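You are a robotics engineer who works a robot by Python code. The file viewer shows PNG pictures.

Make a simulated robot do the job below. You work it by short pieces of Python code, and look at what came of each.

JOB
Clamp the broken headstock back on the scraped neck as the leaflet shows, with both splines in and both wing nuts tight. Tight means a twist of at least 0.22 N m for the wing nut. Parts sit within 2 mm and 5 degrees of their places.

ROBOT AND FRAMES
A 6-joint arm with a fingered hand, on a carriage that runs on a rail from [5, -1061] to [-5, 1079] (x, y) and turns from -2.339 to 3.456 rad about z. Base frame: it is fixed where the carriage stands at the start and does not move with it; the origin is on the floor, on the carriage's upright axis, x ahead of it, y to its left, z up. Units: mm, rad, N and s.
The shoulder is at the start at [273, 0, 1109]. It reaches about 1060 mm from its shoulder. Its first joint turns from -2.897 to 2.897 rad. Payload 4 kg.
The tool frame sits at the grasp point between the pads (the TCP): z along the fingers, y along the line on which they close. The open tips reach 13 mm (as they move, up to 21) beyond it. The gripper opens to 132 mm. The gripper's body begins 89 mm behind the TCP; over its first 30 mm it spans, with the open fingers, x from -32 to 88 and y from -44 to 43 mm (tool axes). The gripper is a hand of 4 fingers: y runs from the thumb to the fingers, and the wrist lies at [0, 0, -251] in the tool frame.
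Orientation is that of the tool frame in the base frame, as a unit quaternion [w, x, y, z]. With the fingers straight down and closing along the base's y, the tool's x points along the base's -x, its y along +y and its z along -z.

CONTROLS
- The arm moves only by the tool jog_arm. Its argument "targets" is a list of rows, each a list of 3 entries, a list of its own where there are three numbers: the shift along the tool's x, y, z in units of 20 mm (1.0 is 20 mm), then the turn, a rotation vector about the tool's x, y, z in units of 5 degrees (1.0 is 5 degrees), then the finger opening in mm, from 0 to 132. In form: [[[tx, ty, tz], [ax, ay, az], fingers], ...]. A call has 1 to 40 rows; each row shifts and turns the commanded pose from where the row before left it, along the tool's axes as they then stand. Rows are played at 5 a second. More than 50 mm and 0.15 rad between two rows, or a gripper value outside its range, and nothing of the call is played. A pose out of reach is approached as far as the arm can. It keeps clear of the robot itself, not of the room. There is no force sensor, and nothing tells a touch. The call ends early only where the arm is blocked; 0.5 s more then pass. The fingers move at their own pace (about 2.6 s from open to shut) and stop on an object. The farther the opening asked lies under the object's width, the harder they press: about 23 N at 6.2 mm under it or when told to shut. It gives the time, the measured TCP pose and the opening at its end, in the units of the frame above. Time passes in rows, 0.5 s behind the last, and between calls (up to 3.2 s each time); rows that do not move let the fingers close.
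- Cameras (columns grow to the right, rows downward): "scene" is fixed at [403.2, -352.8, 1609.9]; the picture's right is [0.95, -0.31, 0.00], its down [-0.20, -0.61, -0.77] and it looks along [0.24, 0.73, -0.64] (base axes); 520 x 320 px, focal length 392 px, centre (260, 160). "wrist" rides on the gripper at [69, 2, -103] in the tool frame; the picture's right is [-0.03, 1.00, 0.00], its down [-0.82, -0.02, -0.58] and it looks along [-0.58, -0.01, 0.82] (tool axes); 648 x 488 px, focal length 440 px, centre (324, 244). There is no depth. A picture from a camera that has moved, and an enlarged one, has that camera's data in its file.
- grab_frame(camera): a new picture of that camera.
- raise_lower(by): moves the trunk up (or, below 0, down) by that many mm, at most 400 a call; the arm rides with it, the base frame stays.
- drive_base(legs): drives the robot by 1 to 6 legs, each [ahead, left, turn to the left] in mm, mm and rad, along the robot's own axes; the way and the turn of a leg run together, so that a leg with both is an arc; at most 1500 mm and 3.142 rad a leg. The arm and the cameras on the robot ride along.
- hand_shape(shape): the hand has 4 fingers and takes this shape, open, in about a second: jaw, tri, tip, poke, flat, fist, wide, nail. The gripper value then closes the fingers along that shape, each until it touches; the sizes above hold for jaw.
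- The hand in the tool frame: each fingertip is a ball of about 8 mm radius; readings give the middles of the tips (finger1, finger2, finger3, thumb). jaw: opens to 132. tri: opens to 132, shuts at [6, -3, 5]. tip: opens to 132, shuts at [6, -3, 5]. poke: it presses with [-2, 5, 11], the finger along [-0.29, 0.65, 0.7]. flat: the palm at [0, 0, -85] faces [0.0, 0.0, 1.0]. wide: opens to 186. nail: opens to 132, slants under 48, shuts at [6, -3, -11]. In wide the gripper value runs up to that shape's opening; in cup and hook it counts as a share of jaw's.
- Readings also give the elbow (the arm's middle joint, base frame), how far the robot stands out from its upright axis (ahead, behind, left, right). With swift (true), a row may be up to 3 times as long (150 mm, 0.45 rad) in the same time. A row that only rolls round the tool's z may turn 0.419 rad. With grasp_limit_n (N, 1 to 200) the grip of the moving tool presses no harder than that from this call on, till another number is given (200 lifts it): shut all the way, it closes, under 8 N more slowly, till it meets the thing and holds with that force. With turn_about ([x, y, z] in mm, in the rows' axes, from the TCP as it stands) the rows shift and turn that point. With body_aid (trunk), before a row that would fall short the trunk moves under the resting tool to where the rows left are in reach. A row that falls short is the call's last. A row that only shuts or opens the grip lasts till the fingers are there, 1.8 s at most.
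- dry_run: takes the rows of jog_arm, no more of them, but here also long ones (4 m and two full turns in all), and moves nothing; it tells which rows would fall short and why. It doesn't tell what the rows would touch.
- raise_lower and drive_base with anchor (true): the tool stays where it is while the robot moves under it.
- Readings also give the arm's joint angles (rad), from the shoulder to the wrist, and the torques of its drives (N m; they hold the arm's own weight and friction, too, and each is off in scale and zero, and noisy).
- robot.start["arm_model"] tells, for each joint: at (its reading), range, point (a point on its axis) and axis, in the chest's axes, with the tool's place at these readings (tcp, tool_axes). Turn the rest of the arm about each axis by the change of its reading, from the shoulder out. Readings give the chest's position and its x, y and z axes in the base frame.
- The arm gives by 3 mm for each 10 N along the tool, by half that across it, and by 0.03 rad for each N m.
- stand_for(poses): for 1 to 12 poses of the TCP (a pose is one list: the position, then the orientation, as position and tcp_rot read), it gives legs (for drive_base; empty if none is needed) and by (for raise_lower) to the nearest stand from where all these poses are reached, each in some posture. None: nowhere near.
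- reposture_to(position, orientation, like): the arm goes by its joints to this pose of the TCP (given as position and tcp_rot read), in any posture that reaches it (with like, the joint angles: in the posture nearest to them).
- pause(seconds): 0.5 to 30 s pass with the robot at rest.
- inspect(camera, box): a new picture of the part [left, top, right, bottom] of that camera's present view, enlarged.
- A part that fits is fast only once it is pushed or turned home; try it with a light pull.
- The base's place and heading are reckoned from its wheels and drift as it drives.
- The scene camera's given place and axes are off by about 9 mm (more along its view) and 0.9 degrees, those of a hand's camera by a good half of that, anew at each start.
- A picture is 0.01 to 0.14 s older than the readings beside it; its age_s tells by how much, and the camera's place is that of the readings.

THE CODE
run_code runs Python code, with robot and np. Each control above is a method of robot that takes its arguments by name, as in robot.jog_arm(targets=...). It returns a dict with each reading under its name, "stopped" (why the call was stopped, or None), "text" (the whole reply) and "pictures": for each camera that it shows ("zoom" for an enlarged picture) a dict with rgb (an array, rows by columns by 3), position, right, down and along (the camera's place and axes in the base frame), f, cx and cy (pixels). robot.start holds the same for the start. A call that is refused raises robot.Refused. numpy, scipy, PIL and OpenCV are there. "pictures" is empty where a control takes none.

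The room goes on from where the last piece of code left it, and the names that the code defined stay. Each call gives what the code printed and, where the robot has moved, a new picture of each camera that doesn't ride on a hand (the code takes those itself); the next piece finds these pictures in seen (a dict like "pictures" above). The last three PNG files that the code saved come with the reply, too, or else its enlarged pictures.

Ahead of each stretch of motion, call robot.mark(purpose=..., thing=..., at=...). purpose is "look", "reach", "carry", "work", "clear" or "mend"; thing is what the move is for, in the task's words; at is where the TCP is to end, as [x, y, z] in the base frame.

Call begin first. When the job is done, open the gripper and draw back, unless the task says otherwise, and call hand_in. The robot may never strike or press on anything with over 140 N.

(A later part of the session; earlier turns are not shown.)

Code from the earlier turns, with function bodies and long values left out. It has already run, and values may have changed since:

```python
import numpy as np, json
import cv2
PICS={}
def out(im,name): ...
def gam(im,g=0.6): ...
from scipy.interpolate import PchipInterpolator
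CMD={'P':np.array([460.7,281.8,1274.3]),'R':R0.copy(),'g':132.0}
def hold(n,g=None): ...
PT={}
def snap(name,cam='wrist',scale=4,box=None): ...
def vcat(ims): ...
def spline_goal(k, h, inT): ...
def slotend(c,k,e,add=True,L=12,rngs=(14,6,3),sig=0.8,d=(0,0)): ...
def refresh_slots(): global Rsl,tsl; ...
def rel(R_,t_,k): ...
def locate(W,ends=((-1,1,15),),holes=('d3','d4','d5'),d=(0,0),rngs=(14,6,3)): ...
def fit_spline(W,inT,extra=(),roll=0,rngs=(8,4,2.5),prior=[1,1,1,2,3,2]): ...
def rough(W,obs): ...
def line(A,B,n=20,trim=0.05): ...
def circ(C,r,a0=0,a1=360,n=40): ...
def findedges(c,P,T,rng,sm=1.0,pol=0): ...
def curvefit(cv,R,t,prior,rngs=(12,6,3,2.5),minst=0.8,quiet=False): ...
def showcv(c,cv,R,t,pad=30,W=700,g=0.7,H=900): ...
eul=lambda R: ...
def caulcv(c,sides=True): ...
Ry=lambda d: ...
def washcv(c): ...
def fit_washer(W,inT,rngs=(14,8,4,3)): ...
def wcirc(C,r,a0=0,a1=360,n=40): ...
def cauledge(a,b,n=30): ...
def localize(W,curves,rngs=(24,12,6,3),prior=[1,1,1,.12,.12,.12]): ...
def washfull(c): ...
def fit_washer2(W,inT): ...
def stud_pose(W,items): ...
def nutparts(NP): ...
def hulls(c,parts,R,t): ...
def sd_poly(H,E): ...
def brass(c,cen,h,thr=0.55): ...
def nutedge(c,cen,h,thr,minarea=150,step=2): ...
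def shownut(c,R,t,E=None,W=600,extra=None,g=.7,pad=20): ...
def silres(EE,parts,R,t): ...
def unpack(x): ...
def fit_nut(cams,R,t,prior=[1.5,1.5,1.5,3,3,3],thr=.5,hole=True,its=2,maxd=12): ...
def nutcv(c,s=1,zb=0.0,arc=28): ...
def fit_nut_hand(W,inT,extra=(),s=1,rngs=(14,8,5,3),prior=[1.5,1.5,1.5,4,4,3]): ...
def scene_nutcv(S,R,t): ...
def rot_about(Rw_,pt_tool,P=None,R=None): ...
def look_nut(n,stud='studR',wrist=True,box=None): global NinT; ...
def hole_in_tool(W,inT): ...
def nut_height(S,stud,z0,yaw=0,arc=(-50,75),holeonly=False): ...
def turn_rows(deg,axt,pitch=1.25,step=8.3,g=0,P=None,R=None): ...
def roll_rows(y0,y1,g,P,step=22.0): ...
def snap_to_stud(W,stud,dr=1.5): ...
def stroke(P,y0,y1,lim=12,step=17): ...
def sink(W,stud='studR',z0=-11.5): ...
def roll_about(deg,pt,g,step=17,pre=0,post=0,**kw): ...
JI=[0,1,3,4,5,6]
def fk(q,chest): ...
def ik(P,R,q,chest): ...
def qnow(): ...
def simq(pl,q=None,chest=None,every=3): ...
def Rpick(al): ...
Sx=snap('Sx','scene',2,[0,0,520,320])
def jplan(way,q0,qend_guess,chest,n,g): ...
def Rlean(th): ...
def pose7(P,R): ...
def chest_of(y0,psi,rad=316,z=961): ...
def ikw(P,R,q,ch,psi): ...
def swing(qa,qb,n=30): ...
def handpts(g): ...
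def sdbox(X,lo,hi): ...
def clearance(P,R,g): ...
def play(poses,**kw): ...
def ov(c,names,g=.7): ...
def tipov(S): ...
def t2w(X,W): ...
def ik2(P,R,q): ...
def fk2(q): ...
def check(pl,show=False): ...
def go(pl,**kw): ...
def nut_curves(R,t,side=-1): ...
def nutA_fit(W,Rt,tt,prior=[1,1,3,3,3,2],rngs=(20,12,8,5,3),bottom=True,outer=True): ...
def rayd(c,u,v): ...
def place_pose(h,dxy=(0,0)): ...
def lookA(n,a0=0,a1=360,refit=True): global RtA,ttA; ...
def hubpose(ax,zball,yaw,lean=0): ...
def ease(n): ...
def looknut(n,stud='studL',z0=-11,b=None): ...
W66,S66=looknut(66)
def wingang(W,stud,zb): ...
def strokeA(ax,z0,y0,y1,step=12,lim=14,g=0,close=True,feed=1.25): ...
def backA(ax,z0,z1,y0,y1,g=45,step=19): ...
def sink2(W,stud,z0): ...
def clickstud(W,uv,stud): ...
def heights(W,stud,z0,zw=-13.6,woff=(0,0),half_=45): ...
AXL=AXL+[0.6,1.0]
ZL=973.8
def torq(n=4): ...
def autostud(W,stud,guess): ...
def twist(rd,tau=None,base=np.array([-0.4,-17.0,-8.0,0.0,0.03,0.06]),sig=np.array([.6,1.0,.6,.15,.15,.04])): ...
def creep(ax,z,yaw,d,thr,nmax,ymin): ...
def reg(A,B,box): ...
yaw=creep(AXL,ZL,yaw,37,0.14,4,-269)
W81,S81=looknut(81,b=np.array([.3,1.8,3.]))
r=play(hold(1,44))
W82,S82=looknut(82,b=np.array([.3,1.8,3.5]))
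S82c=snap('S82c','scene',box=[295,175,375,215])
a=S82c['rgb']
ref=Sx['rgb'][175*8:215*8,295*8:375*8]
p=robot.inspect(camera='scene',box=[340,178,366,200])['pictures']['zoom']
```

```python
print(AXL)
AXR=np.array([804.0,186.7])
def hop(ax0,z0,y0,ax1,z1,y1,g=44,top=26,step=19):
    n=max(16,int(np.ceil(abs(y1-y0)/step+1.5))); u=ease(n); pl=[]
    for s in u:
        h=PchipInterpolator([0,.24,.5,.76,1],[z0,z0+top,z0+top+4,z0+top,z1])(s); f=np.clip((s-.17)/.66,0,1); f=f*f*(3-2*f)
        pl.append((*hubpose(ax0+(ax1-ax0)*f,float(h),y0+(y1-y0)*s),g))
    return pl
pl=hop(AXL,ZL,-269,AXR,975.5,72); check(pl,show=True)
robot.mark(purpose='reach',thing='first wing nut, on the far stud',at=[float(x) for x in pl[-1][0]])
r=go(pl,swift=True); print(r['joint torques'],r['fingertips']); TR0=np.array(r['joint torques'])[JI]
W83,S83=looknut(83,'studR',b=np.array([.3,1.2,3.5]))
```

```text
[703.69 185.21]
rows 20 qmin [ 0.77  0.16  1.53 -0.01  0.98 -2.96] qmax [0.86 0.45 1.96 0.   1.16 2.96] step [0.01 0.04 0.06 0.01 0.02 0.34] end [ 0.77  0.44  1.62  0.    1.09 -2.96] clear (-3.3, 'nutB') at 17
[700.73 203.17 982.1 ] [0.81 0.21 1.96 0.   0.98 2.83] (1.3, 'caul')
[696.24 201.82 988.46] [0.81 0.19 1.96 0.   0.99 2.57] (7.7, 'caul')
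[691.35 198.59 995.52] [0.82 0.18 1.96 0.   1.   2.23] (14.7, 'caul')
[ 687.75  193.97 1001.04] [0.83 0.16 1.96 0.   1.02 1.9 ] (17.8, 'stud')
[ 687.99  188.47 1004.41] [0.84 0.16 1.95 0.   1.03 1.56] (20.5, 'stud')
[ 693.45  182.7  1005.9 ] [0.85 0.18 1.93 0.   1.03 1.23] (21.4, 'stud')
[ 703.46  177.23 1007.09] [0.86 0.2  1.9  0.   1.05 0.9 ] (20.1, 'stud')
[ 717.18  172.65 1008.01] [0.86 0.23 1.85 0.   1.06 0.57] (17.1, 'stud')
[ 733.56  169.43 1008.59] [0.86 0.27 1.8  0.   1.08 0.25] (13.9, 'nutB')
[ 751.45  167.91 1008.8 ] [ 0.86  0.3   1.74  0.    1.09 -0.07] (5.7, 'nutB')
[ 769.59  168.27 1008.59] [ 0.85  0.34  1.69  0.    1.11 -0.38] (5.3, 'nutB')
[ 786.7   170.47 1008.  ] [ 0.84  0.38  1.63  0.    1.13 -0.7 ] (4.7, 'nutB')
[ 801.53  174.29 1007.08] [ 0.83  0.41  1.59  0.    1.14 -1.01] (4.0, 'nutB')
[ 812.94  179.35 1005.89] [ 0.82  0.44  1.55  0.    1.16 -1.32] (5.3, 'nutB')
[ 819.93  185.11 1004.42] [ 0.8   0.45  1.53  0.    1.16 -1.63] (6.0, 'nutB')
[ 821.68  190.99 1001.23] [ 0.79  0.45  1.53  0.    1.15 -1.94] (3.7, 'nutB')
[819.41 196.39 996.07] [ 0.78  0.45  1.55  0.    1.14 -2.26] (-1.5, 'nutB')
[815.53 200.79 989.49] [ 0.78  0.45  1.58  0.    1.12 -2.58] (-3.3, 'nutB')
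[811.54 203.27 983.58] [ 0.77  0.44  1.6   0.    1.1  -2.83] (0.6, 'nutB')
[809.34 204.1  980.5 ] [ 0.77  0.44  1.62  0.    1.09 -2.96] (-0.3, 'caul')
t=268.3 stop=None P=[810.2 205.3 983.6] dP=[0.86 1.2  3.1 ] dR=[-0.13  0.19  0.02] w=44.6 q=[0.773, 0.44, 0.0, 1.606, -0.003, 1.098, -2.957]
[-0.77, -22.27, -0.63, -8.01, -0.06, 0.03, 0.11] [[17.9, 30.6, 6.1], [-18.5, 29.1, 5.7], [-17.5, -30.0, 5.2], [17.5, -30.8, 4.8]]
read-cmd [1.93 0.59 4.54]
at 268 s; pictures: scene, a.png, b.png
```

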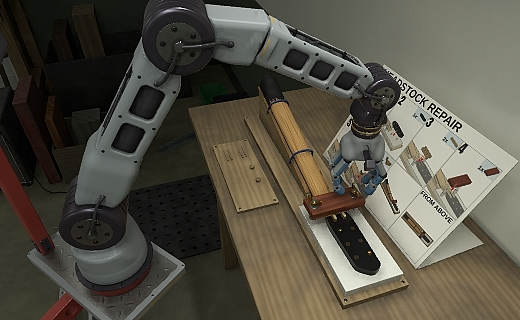

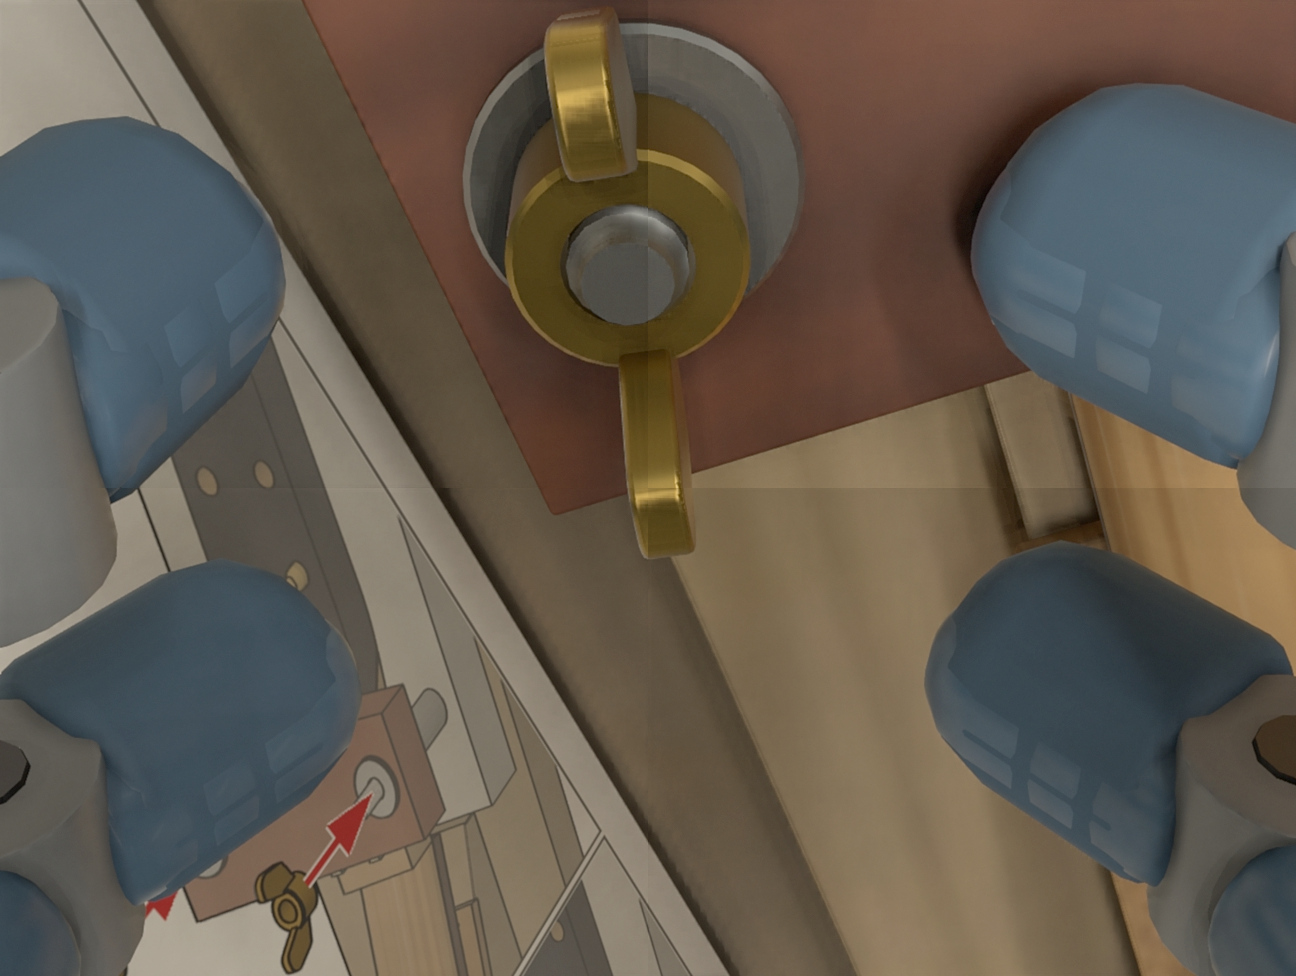

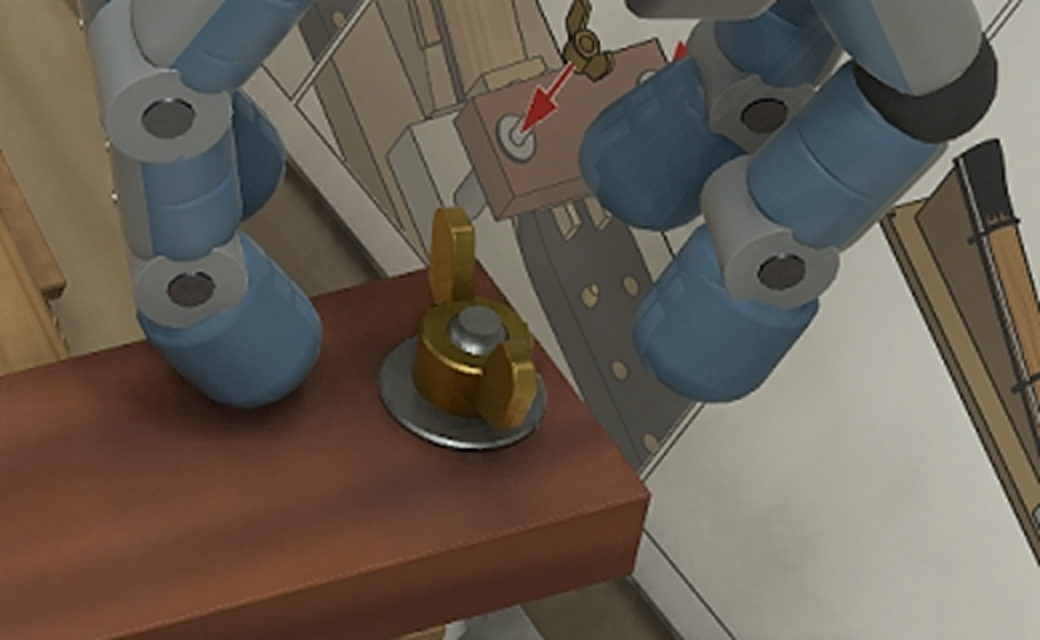

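```python
print(clickstud(W83,(628,283),'studR'),W83['tR'].T@(PT['studR']-W83['tP']))
AXR=AXR+CMD['R'][:2,:2]@np.array([0.3,0.1]); ZR=972.5
robot.mark(purpose='work',thing='first wing nut, on the far stud',at=[float(x) for x in hubpose(AXR,ZR-.6,-266)[0]])
n=21; u=ease(n)
pl=[(*hubpose(AXR,974.4,72),24),(*hubpose(AXR,973.3,72),10),(*hubpose(AXR,ZR,72),0),(*hubpose(AXR,ZR,72),0)]+[(*hubpose(AXR,ZR-.4*s,72-230*s),0) for s in u]
r=go(pl,swift=True,grasp_limit_n=200); yaw=-158; ZR-=.4
BASE=np.array([-0.5,-20.5,-8.1,0.0,0.03,0.06]); print(r['joint torques'],twist(r,base=BASE),r['fingertips'])
W84,S84=looknut(84,'studR',b=np.array([.3,1.2,3.]))
```

```text
2.9609257693115234 [18.95 -0.19  1.24]
t=274.5 stop=None P=[788.9 180.8 979.8] dP=[1.85 1.45 2.7 ] dR=[-0.13  0.09 -0.21] w=8.2 q=[0.822, 0.407, 0.0, 1.672, 0.0, 1.065, 1.014]
[2.32, -22.4, -0.42, -7.49, -0.81, 0.76, 0.16] [-4.93  1.96 -2.65  0.07] [[17.2, 12.5, 5.0], [-17.7, 5.1, 3.9], [-17.6, -5.5, 3.6], [18.0, -11.8, 4.1]]
read-cmd [3.18 0.42 4.28]
at 274 s; pictures: scene, a.png, b.png
```

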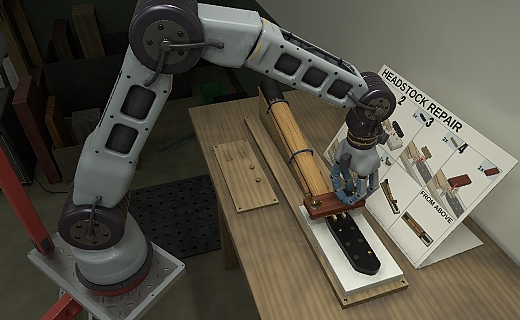

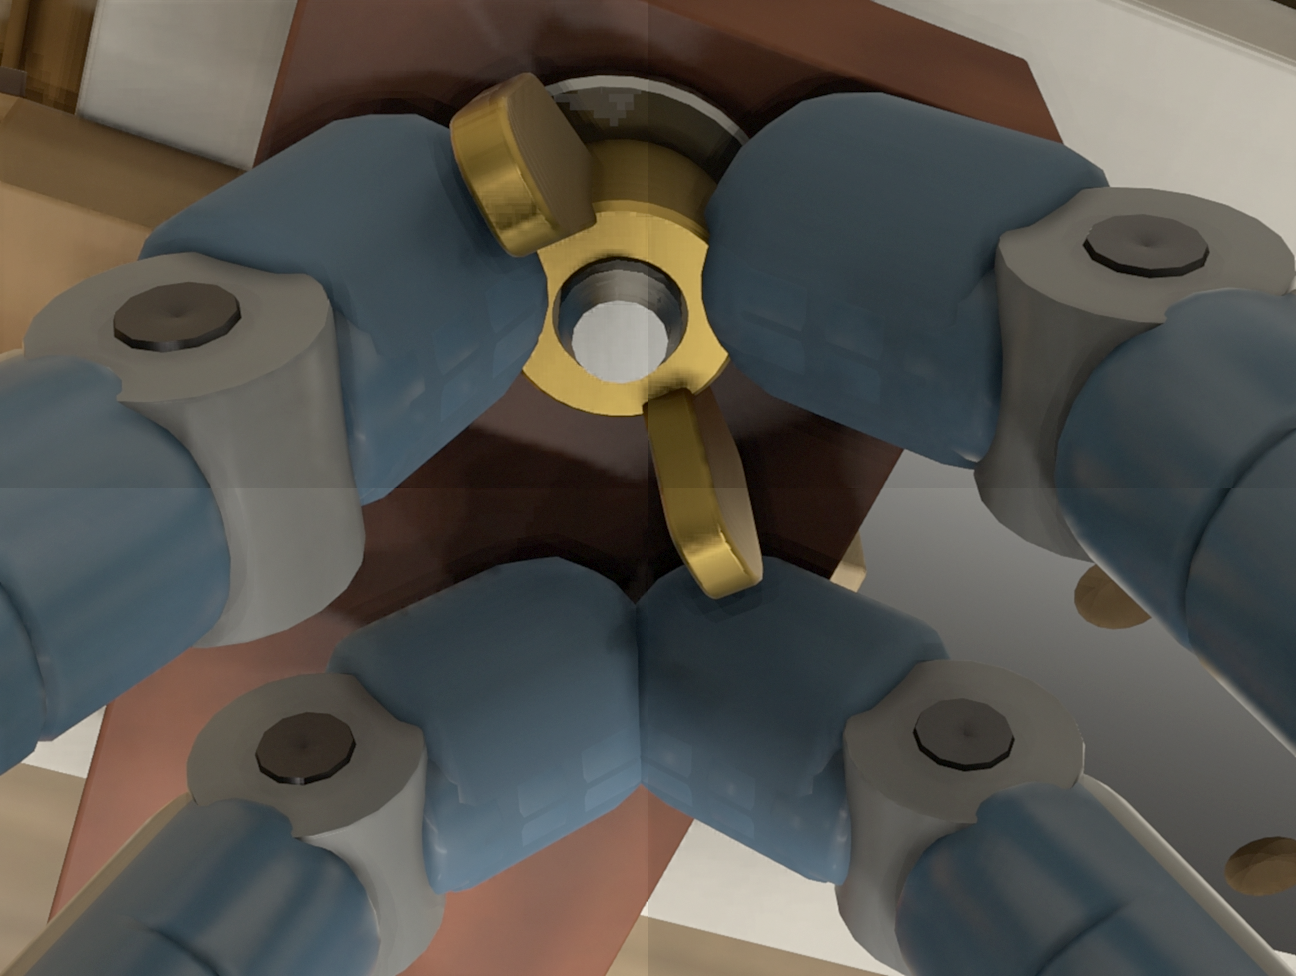

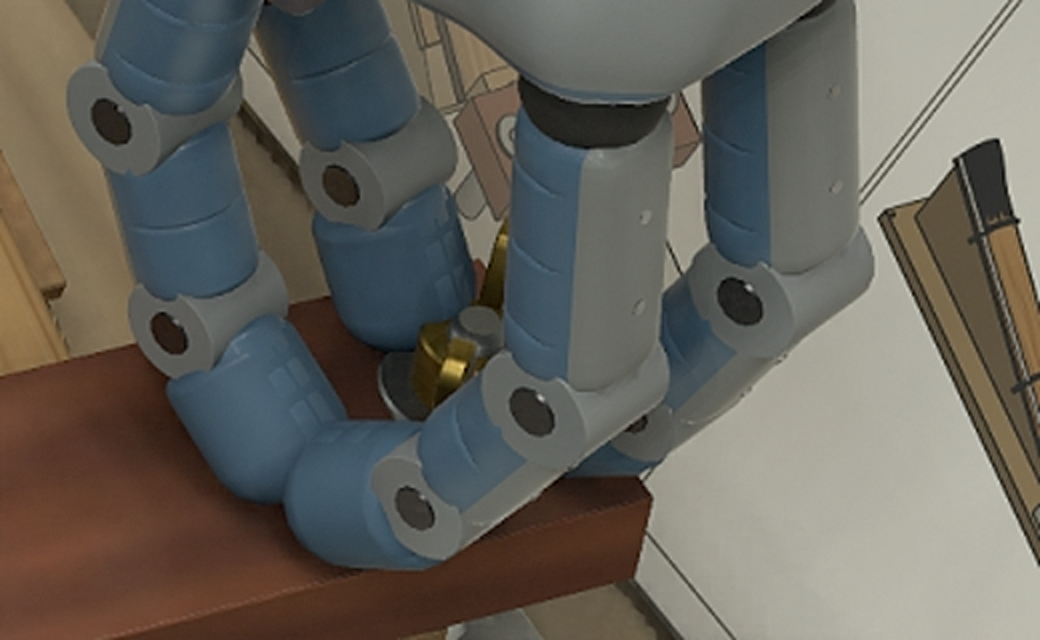

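```python
def creep(ax,z,yaw,d,thr,nmax,ymin,g=0):
    for i in range(nmax):
        y1=max(yaw-d,ymin)
        n=int(np.ceil((yaw-y1)/8.2+1)); u=np.cumsum(np.minimum(1,np.minimum((np.arange(n)+1)/2,(n-np.arange(n))/2))); u/=u[-1]
        r=play([(*hubpose(ax,z,yaw+(y1-yaw)*s),g) for s in u],grasp_limit_n=200); yaw=y1
        w=twist(r,base=BASE); print('  yaw',yaw,r['joint torques'],'F, twist',w,r['fingertips'][0],r['fingertips'][3])
        if w[3]>thr or yaw<=ymin or w[2]>8: break
    return yaw
BASE=np.array([-0.6,-22.0,-8.1,0.0,0.03,0.065]); AXR=AXR+[.5,.3]
robot.mark(purpose='work',thing='first wing nut, on the far stud',at=[float(x) for x in hubpose(AXR,ZR,-266)[0]])
yaw=creep(AXR,ZR,yaw,37,0.15,3,-268)
W85,S85=looknut(85,'studR',b=np.array([.3,1.2,3.]))
```

```text
t=276.1 stop=None P=[789.1 191.6 980.1] dP=[2.45 0.43 3.  ] dR=[-0.08  0.24 -0.06] w=8.1 q=[0.803, 0.401, 0.0, 1.677, -0.002, 1.063, 1.676]
  yaw -195 [-0.09, -22.57, -0.52, -7.62, -0.07, 0.77, 0.07] F, twist [-2.86  0.82 -1.55 -0.01] [17.2, 12.5, 5.0] [18.0, -11.8, 4.1]
t=277.6 stop=None P=[794.5 199.4 980.6] dP=[ 1.63 -1.5   3.5 ] dR=[-0.56 -0.11 -0.21] w=7.8 q=[0.784, 0.408, 0.0, 1.669, -0.01, 1.061, 2.347]
  yaw -232 [-2.57, -22.06, -0.42, -7.99, 0.92, 0.98, 0.09] F, twist [-5.29 -0.37 -2.08  0.04] [17.2, 12.5, 5.0] [18.0, -11.8, 4.1]
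t=279.2 stop=None P=[802.8 202.6 979.9] dP=[-0.58 -2.32  2.8 ] dR=[-0.41  0.07 -0.06] w=7.4 q=[0.777, 0.429, 0.0, 1.635, -0.005, 1.079, 2.979]
  yaw -268 [-4.3, -23.15, -0.75, -9.67, 1.65, -0.28, 0.1] F, twist [-6.83 -2.41 -2.5   0.08] [17.2, 12.5, 5.0] [18.0, -11.8, 4.1]
read-cmd [-0.12 -3.    2.83]
at 279 s; pictures: scene, a.png, b.png
```

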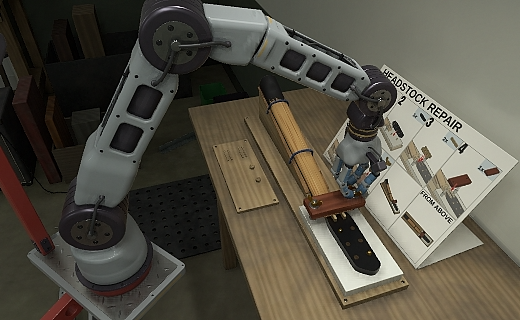

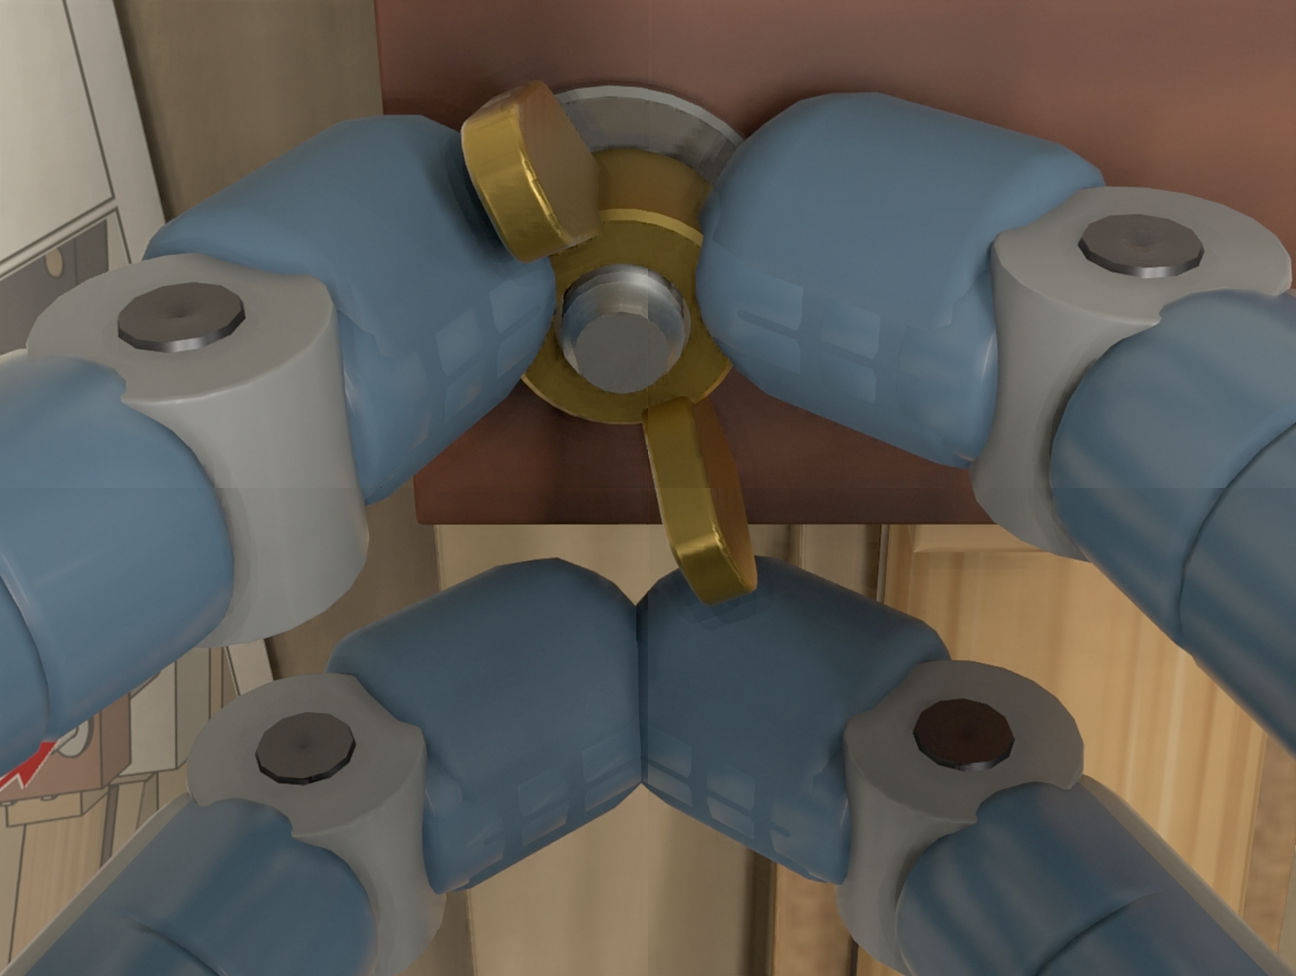

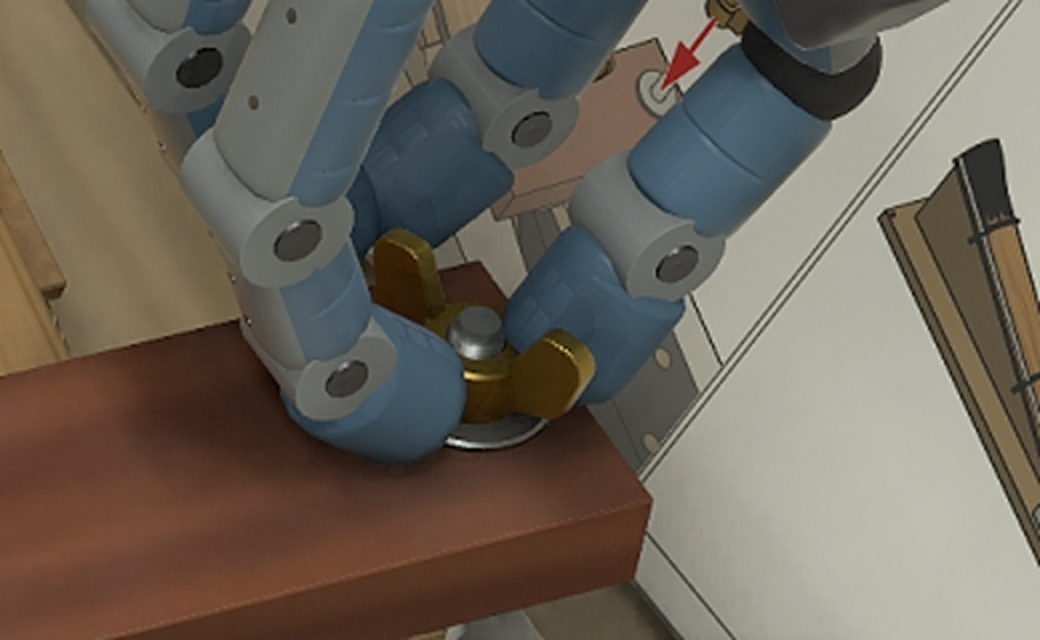

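```python
AXR=AXR-[.3,.3]
robot.mark(purpose='work',thing='first wing nut, on the far stud',at=[float(x) for x in hubpose(AXR,974,73)[0]])
n=20; u=ease(n)
pl=[(*hubpose(AXR,973.2,-268),22),(*hubpose(AXR,974.2,-268),44),(*hubpose(AXR,974.2,-268),44)]+[(*hubpose(AXR,974.2+1.2*np.sin(np.pi*s),-268+341*s),44) for s in u]
r=go(pl,swift=True); print(r['joint torques'],r['fingertips'])
W86,S86=looknut(86,'studR',b=np.array([.3,1.2,3.5]))
print('far washer',reg(S83,S86,(205,210,260,226)),'caul corner',reg(S83,S86,(305,235,335,260)))
```

```text
t=284.1 stop=None P=[809.3 203.6 982.4] dP=[ 0.25 -0.34  3.2 ] dR=[-0.12 -0.23 -0.09] w=45.3 q=[0.775, 0.44, 0.0, 1.611, 0.0, 1.089, -2.976]
[-0.13, -22.08, -0.32, -8.76, 0.03, 0.04, 0.08] [[17.5, 30.3, 5.2], [-17.4, 29.8, 5.1], [-18.4, -28.9, 5.2], [18.4, -30.6, 5.5]]
read-cmd [ 1.6  -0.44  4.47]
far washer (np.float64(2.65), np.float64(0.18), 0.94) caul corner (np.float64(0.82), np.float64(3.01), 0.98)
at 284 s; pictures: scene, a.png, b.png
```

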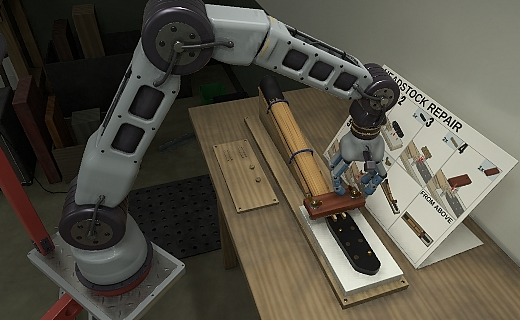

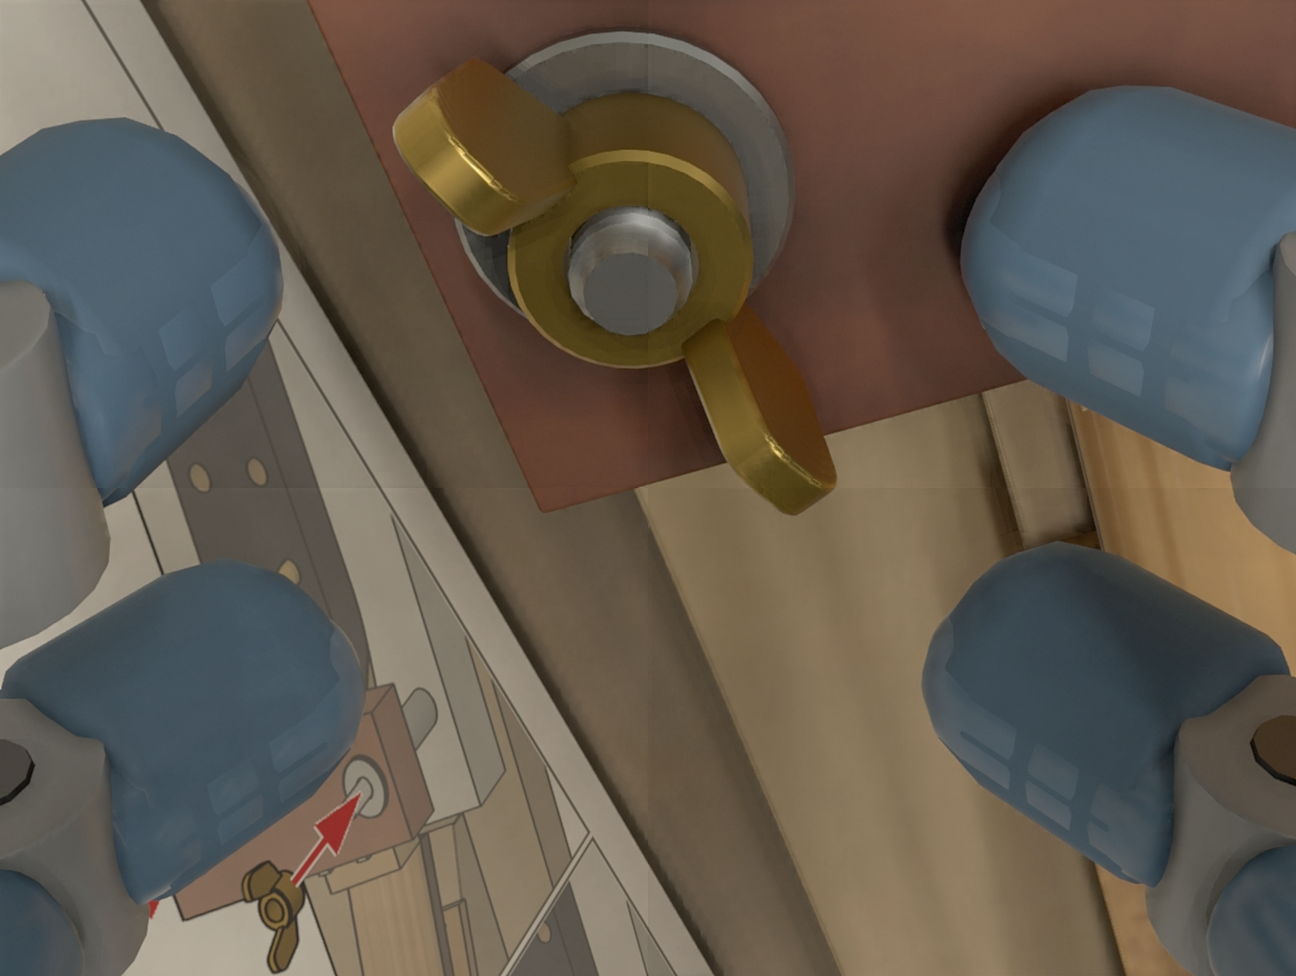

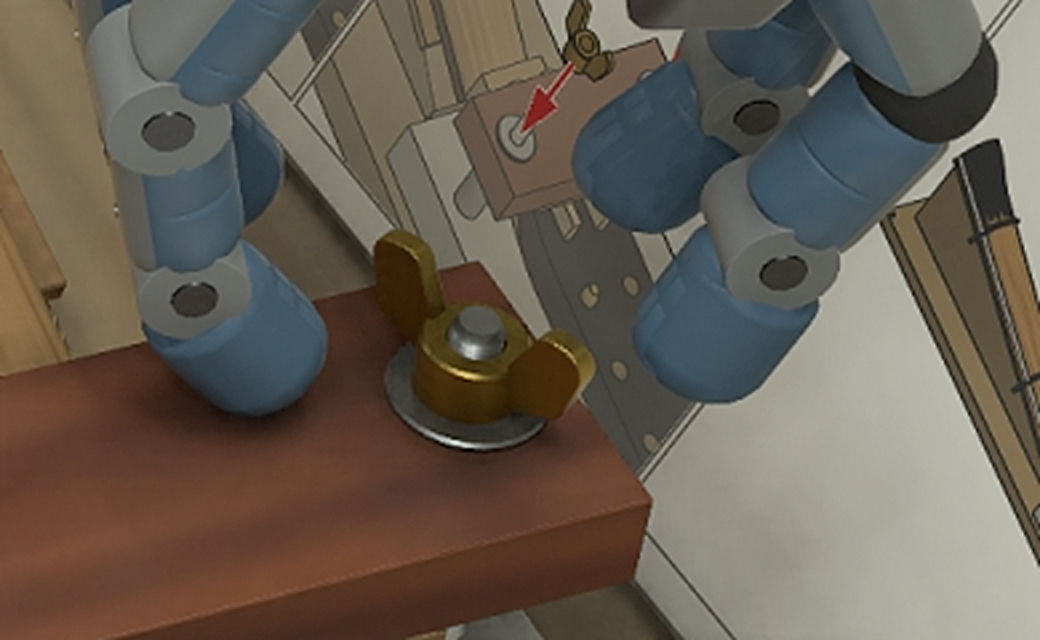

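```python
S86c=snap('S86c','scene',box=[295,175,375,225])
def sub(S,box):
    # same part of the scene picture from any mosaic
    o=np.array([260*8-S['cx'],160*8-S['cy']]) if False else None
    dx=int(round(S86c['cx']-S['cx'])); dy=int(round(S86c['cy']-S['cy'])); H,W_=S86c['rgb'].shape[:2]
    M=np.float32([[1,0,dx],[0,1,dy]]); return {'rgb':cv2.warpAffine(S['rgb'],M,(W_,H)),'name':S['name']}
R_a=sub(Sx,None); R_b=sub(S82c,None); R_c=sub(S66,None)
out(cv2.resize(vcat([gam(S86c['rgb'],.8),gam(R_a['rgb'],.8)]),None,fx=1.8,fy=1.8,interpolation=cv2.INTER_CUBIC),'a.png')
print(S86c['rgb'].shape)
```

```text
(640, 1040, 3)
at 284 s; pictures: none, as the robot has not moved
```

```python
out(cv2.resize(vcat([gam(S86c['rgb'][:400,:700],.8),gam(R_a['rgb'][:400,:700],.8)]),None,fx=1.8,fy=1.8,interpolation=cv2.INTER_CUBIC),'a.png')
g1=cv2.cvtColor(gam(S86c['rgb'][:400,:700],.7),cv2.COLOR_RGB2GRAY); g0=cv2.cvtColor(gam(R_a['rgb'][:400,:700],.7),cv2.COLOR_RGB2GRAY)
out(cv2.resize(np.dstack([g1,g0,g0]),None,fx=2.2,fy=2.2,interpolation=cv2.INTER_CUBIC),'b.png')
```

```text
at 284 s; pictures: a.png, b.png
```

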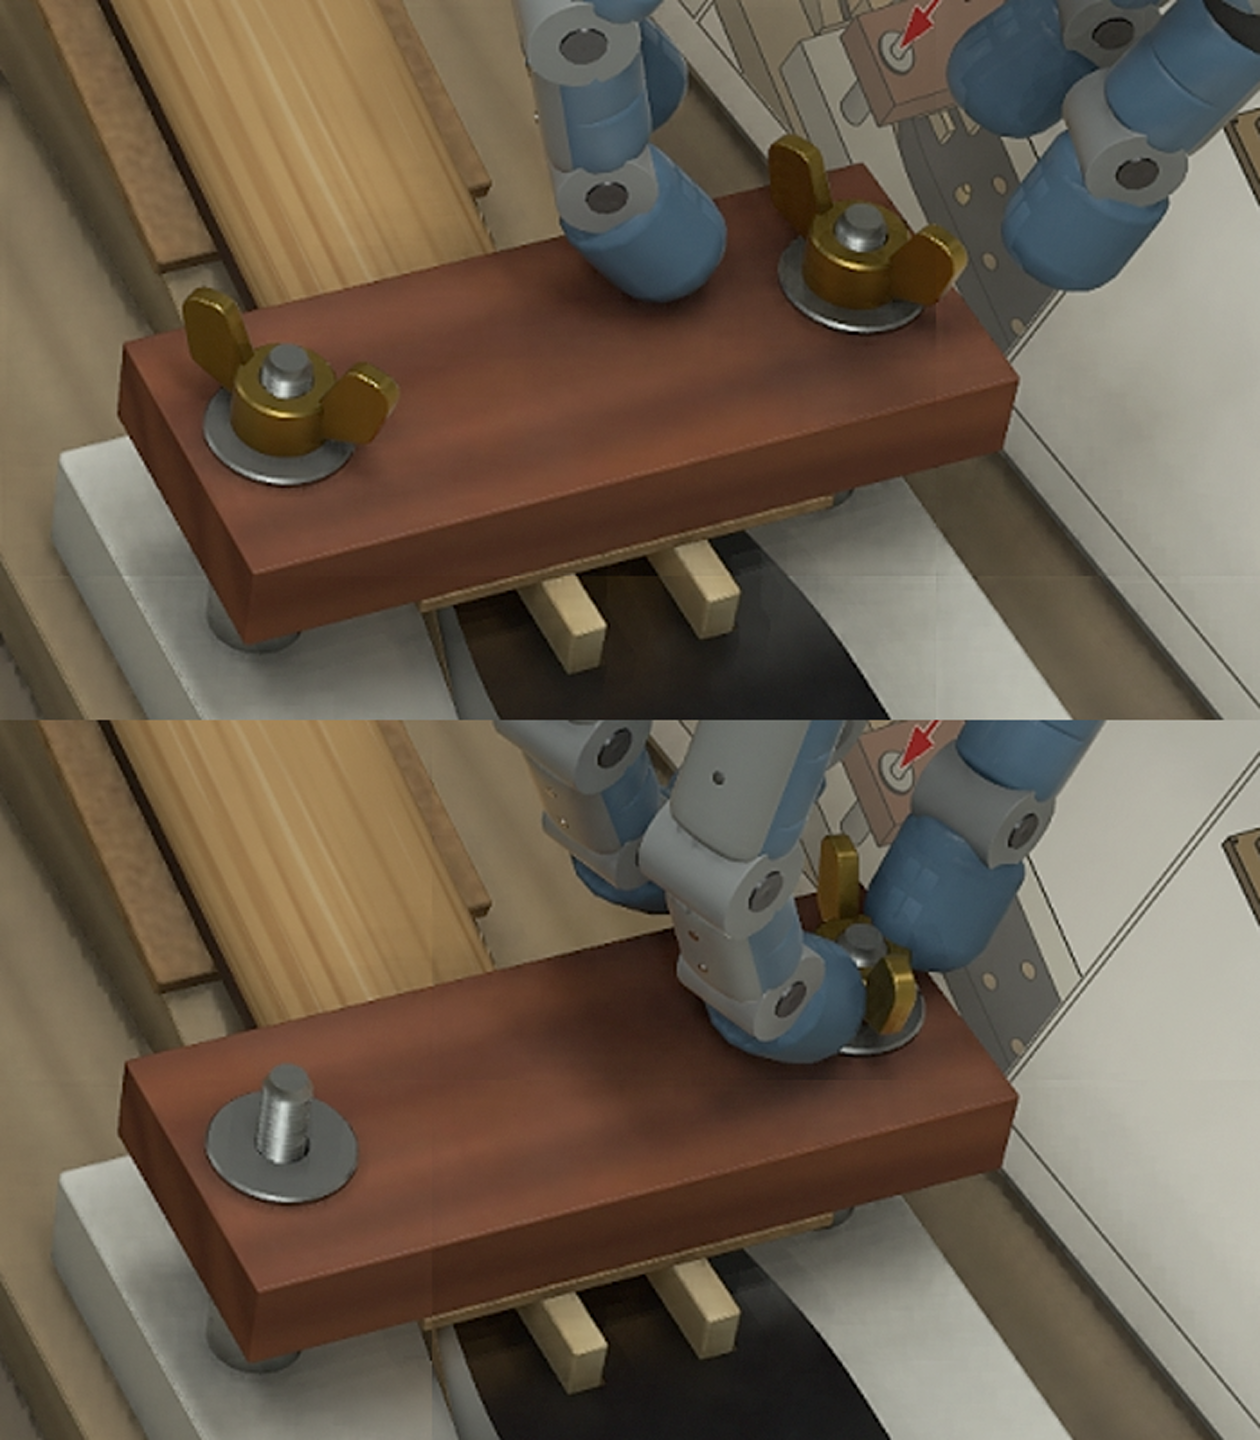

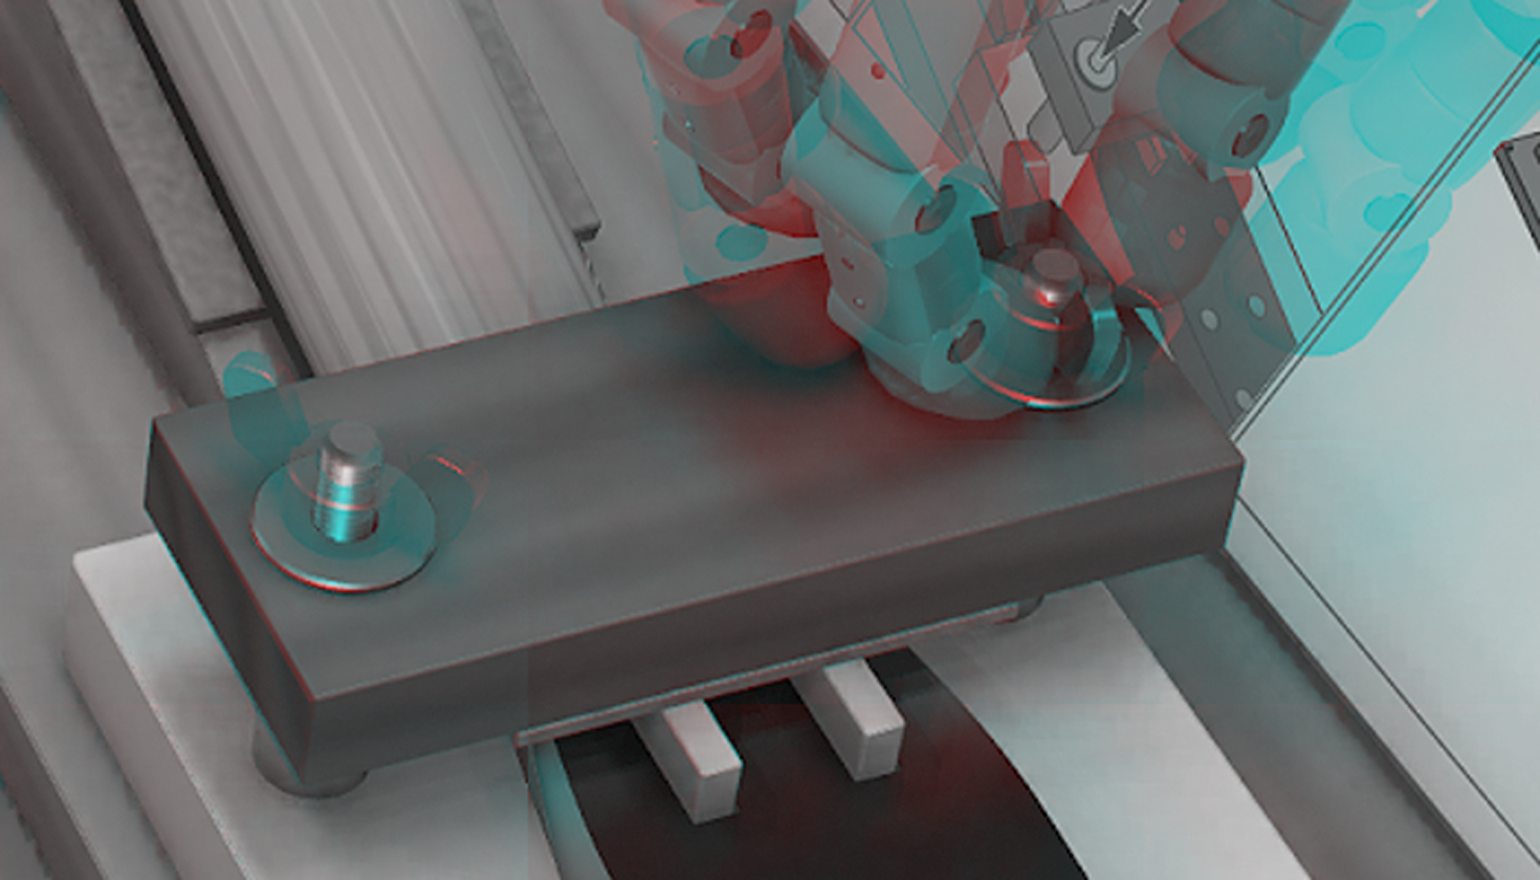

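```python
ZR=972.2
robot.mark(purpose='work',thing='first wing nut, on the far stud',at=[float(x) for x in hubpose(AXR,ZR,-40)[0]])
n=7; u=ease(n)
pl=[(*hubpose(AXR,973.8,73),24),(*hubpose(AXR,972.9,73),10),(*hubpose(AXR,ZR,73),0),(*hubpose(AXR,ZR,73),0)]+[(*hubpose(AXR,ZR,73-40*s),0) for s in u]
r=go(pl,grasp_limit_n=200); yaw=33; w=twist(r,base=BASE); print(r['joint torques'],w,r['fingertips'])
if w[3]<.2 and w[2]<8: yaw=creep(AXR,ZR,yaw,37,0.2,2,-268)
W87,S87=looknut(87,'studR',b=np.array([.3,1.2,3.]))
```

```text
t=288.4 stop=None P=[819.1 196.7 981. ] dP=[-0.01  0.09  3.8 ] dR=[-0.04 -0.25 -0.12] w=12.0 q=[0.785, 0.464, 0.0, 1.576, -0.003, 1.098, -2.283]
[-0.62, -22.0, -0.37, -8.63, 0.24, 0.07, 0.02] [-0.49  0.55 -0.76 -0.05] [[17.8, 13.4, 4.0], [-17.9, 3.8, 2.0], [-18.3, -5.5, 2.1], [18.0, -10.6, 3.9]]
t=290.0 stop=None P=[822.5 186.5 979.4] dP=[0.31 1.02 2.2 ] dR=[-0.22  0.24 -0.24] w=11.9 q=[0.803, 0.475, 0.0, 1.557, -0.005, 1.11, -1.653]
  yaw -4 [-2.04, -22.33, -0.43, -9.16, 0.34, 0.03, 0.16] F, twist [-0.44  1.75 -1.77  0.06] [17.8, 13.4, 4.0] [17.9, -12.1, 4.5]
t=291.7 stop=None P=[817.4 175.5 982.1] dP=[-0.54  0.77  4.9 ] dR=[-0.39  0.27 -0.11] w=11.9 q=[0.82, 0.471, 0.0, 1.566, -0.007, 1.107, -1.026]
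  yaw -41 [-1.24, -22.76, -0.59, -9.72, 0.2, -0.94, 0.11] F, twist [-2.77  2.72 -0.78 -0.01] [17.8, 13.4, 4.0] [17.9, -12.1, 4.5]
read-cmd [-0.57  0.51  5.21]
at 292 s; pictures: scene, a.png, b.png
```

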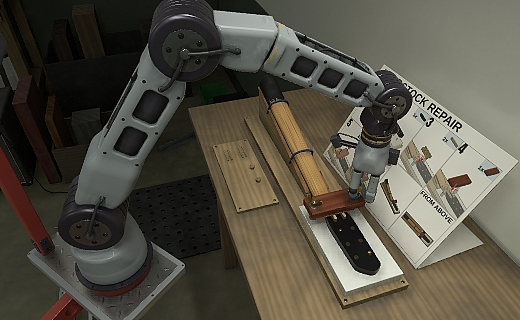

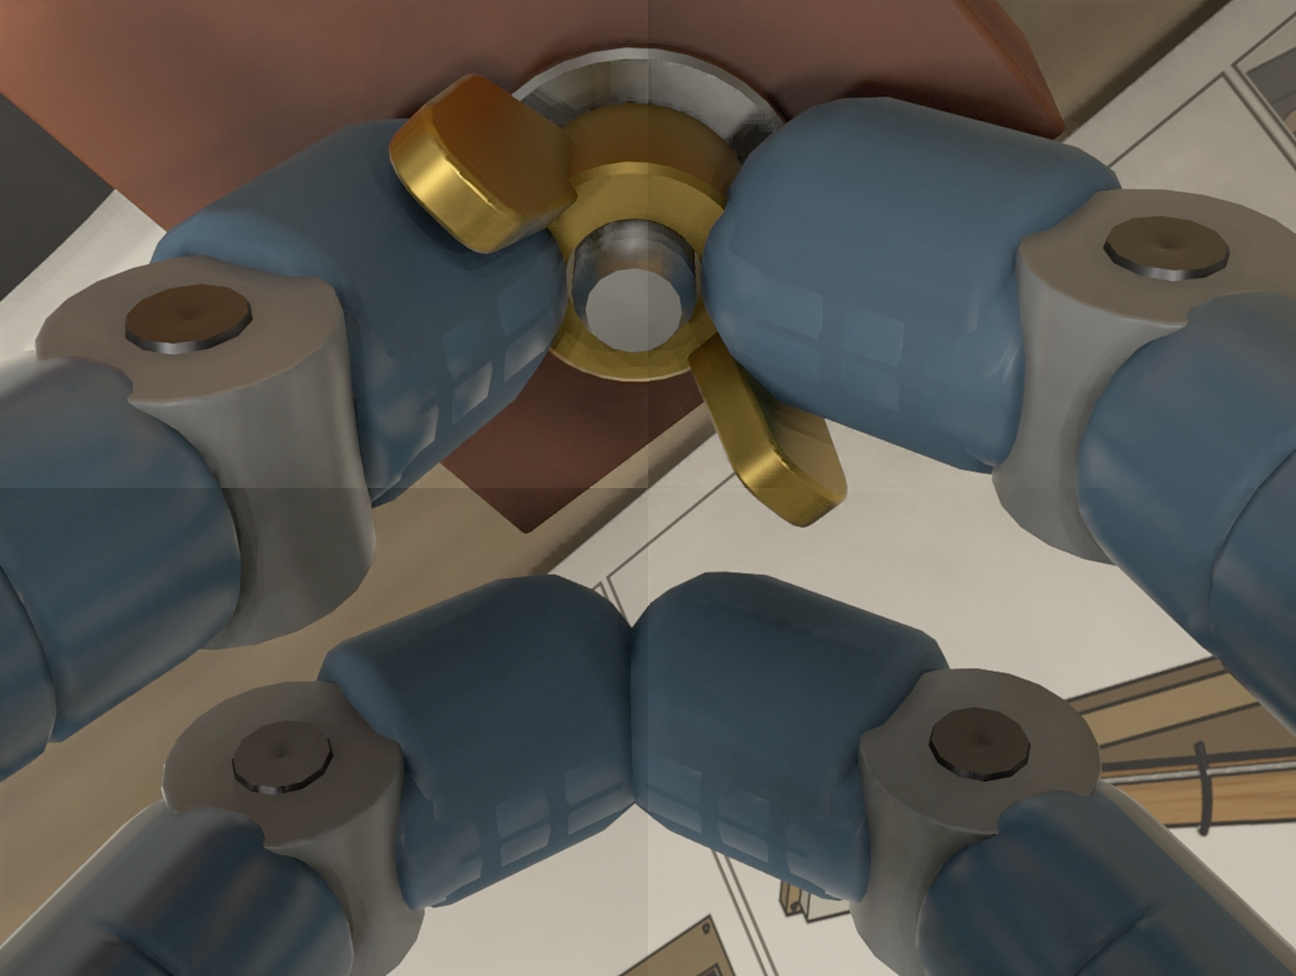

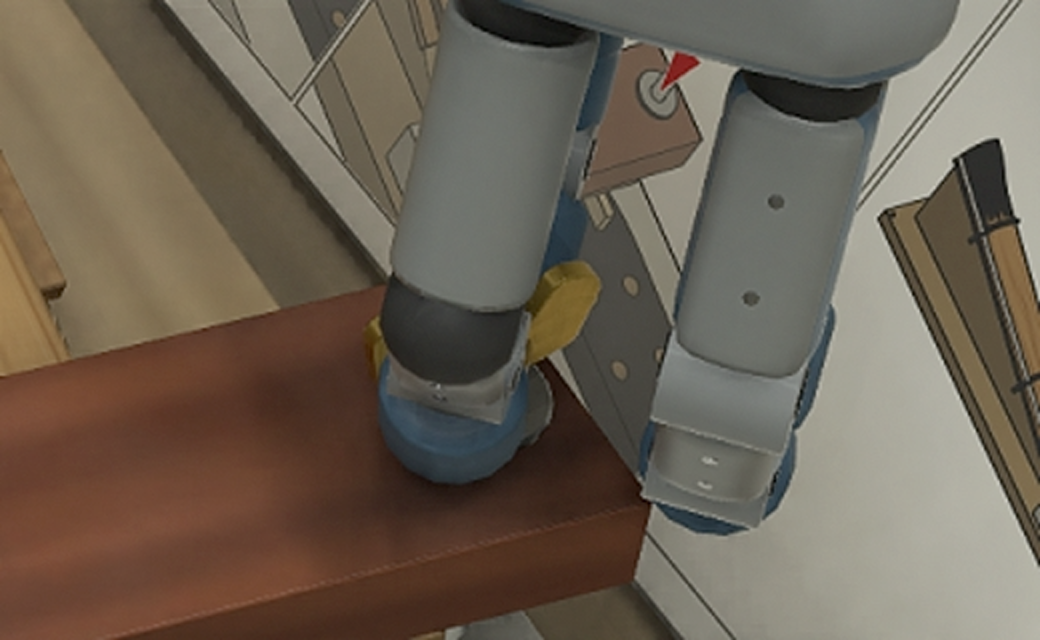

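```python
def creep(ax,z,yaw,d,thr,nmax,ymin,g=0):
    for i in range(nmax):
        y1=max(yaw-d,ymin); z1=z+1.25*(y1-yaw)/360
        n=int(np.ceil((yaw-y1)/8.2+1)); u=np.cumsum(np.minimum(1,np.minimum((np.arange(n)+1)/2,(n-np.arange(n))/2))); u/=u[-1]
        r=play([(*hubpose(ax,z+(z1-z)*s,yaw+(y1-yaw)*s),g) for s in u],grasp_limit_n=200); yaw=y1; z=z1
        w=twist(r,base=BASE); print('  yaw',yaw,r['joint torques'],'F, twist',w,r['fingertips'][0],r['fingertips'][3])
        if w[3]>thr or yaw<=ymin or w[2]>8: break
    return yaw,z
robot.mark(purpose='work',thing='first wing nut, on the far stud',at=[float(x) for x in hubpose(AXR,ZR,-180)[0]])
yaw,ZR=creep(AXR,ZR-.3,yaw,48,0.17,3,-268)
W88,S88=looknut(88,'studR',b=np.array([.3,1.2,3.]))
S88c=snap('S88c','scene',box=[295,175,375,225])
def caulshift(S):
    S=sub(S,None)
    for nm,b in (('near corner',(128,300,160,345)),('far corner',(545,195,575,245)),('near washer',(135,255,175,272)),('spline1',(305,345,342,378)),('spline2',(380,325,415,358))): print(nm,[float(x) for x in reg(R_a,S,b)],end='; ')
    print()
caulshift(S86c); caulshift(S88c)
```

```text
t=293.7 stop=None P=[804.8 168.5 979.5] dP=[0.17 0.25 2.77] dR=[-0.24  0.08  0.13] w=11.8 q=[0.836, 0.445, 0.0, 1.607, -0.003, 1.091, -0.208]
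  yaw -89 [-0.57, -22.48, -0.66, -10.37, 0.04, -1.14, 0.21] F, twist [-1.01  4.52 -0.94  0.06] [18.1, 12.0, 3.9] [19.9, -11.7, 4.3]
t=295.5 stop=None P=[790.8 175.8 979.8] dP=[-0.11  1.99  3.23] dR=[-0.11 -0.04  0.07] w=11.8 q=[0.831, 0.412, 0.0, 1.662, -0.003, 1.068, 0.635]
  yaw -137 [-0.08, -21.65, -0.58, -9.6, -0.28, -1.09, 0.23] F, twist [1.62 4.29 0.86 0.08] [18.1, 12.0, 3.9] [19.9, -11.7, 4.3]
t=297.3 stop=None P=[787.2 188.5 979.3] dP=[1.34 0.77 2.9 ] dR=[-0.24 -0.33 -0.16] w=12.1 q=[0.808, 0.396, 0.0, 1.686, -0.005, 1.054, 1.499]
  yaw -185 [1.57, -21.49, -0.36, -7.05, -0.64, 0.57, 0.14] F, twist [-2.27  3.14  0.7   0.02] [18.1, 12.0, 3.9] [19.9, -11.7, 4.3]
read-cmd [1.32 0.35 5.79]
near corner [-2.29, 1.28, 0.99]; far corner [0.56, 0.81, 0.99]; near washer [-1.78, 1.14, 0.94]; spline1 [-0.27, -0.01, 0.98]; spline2 [0.04, -0.31, 0.97]; 
near corner [-2.15, 0.18, 0.99]; far corner [0.11, 1.54, 0.95]; near washer [-2.21, 0.28, 0.89]; spline1 [-0.64, 0.02, 0.98]; spline2 [-0.25, -0.03, 0.97];
at 297 s; pictures: scene, a.png, b.png
```

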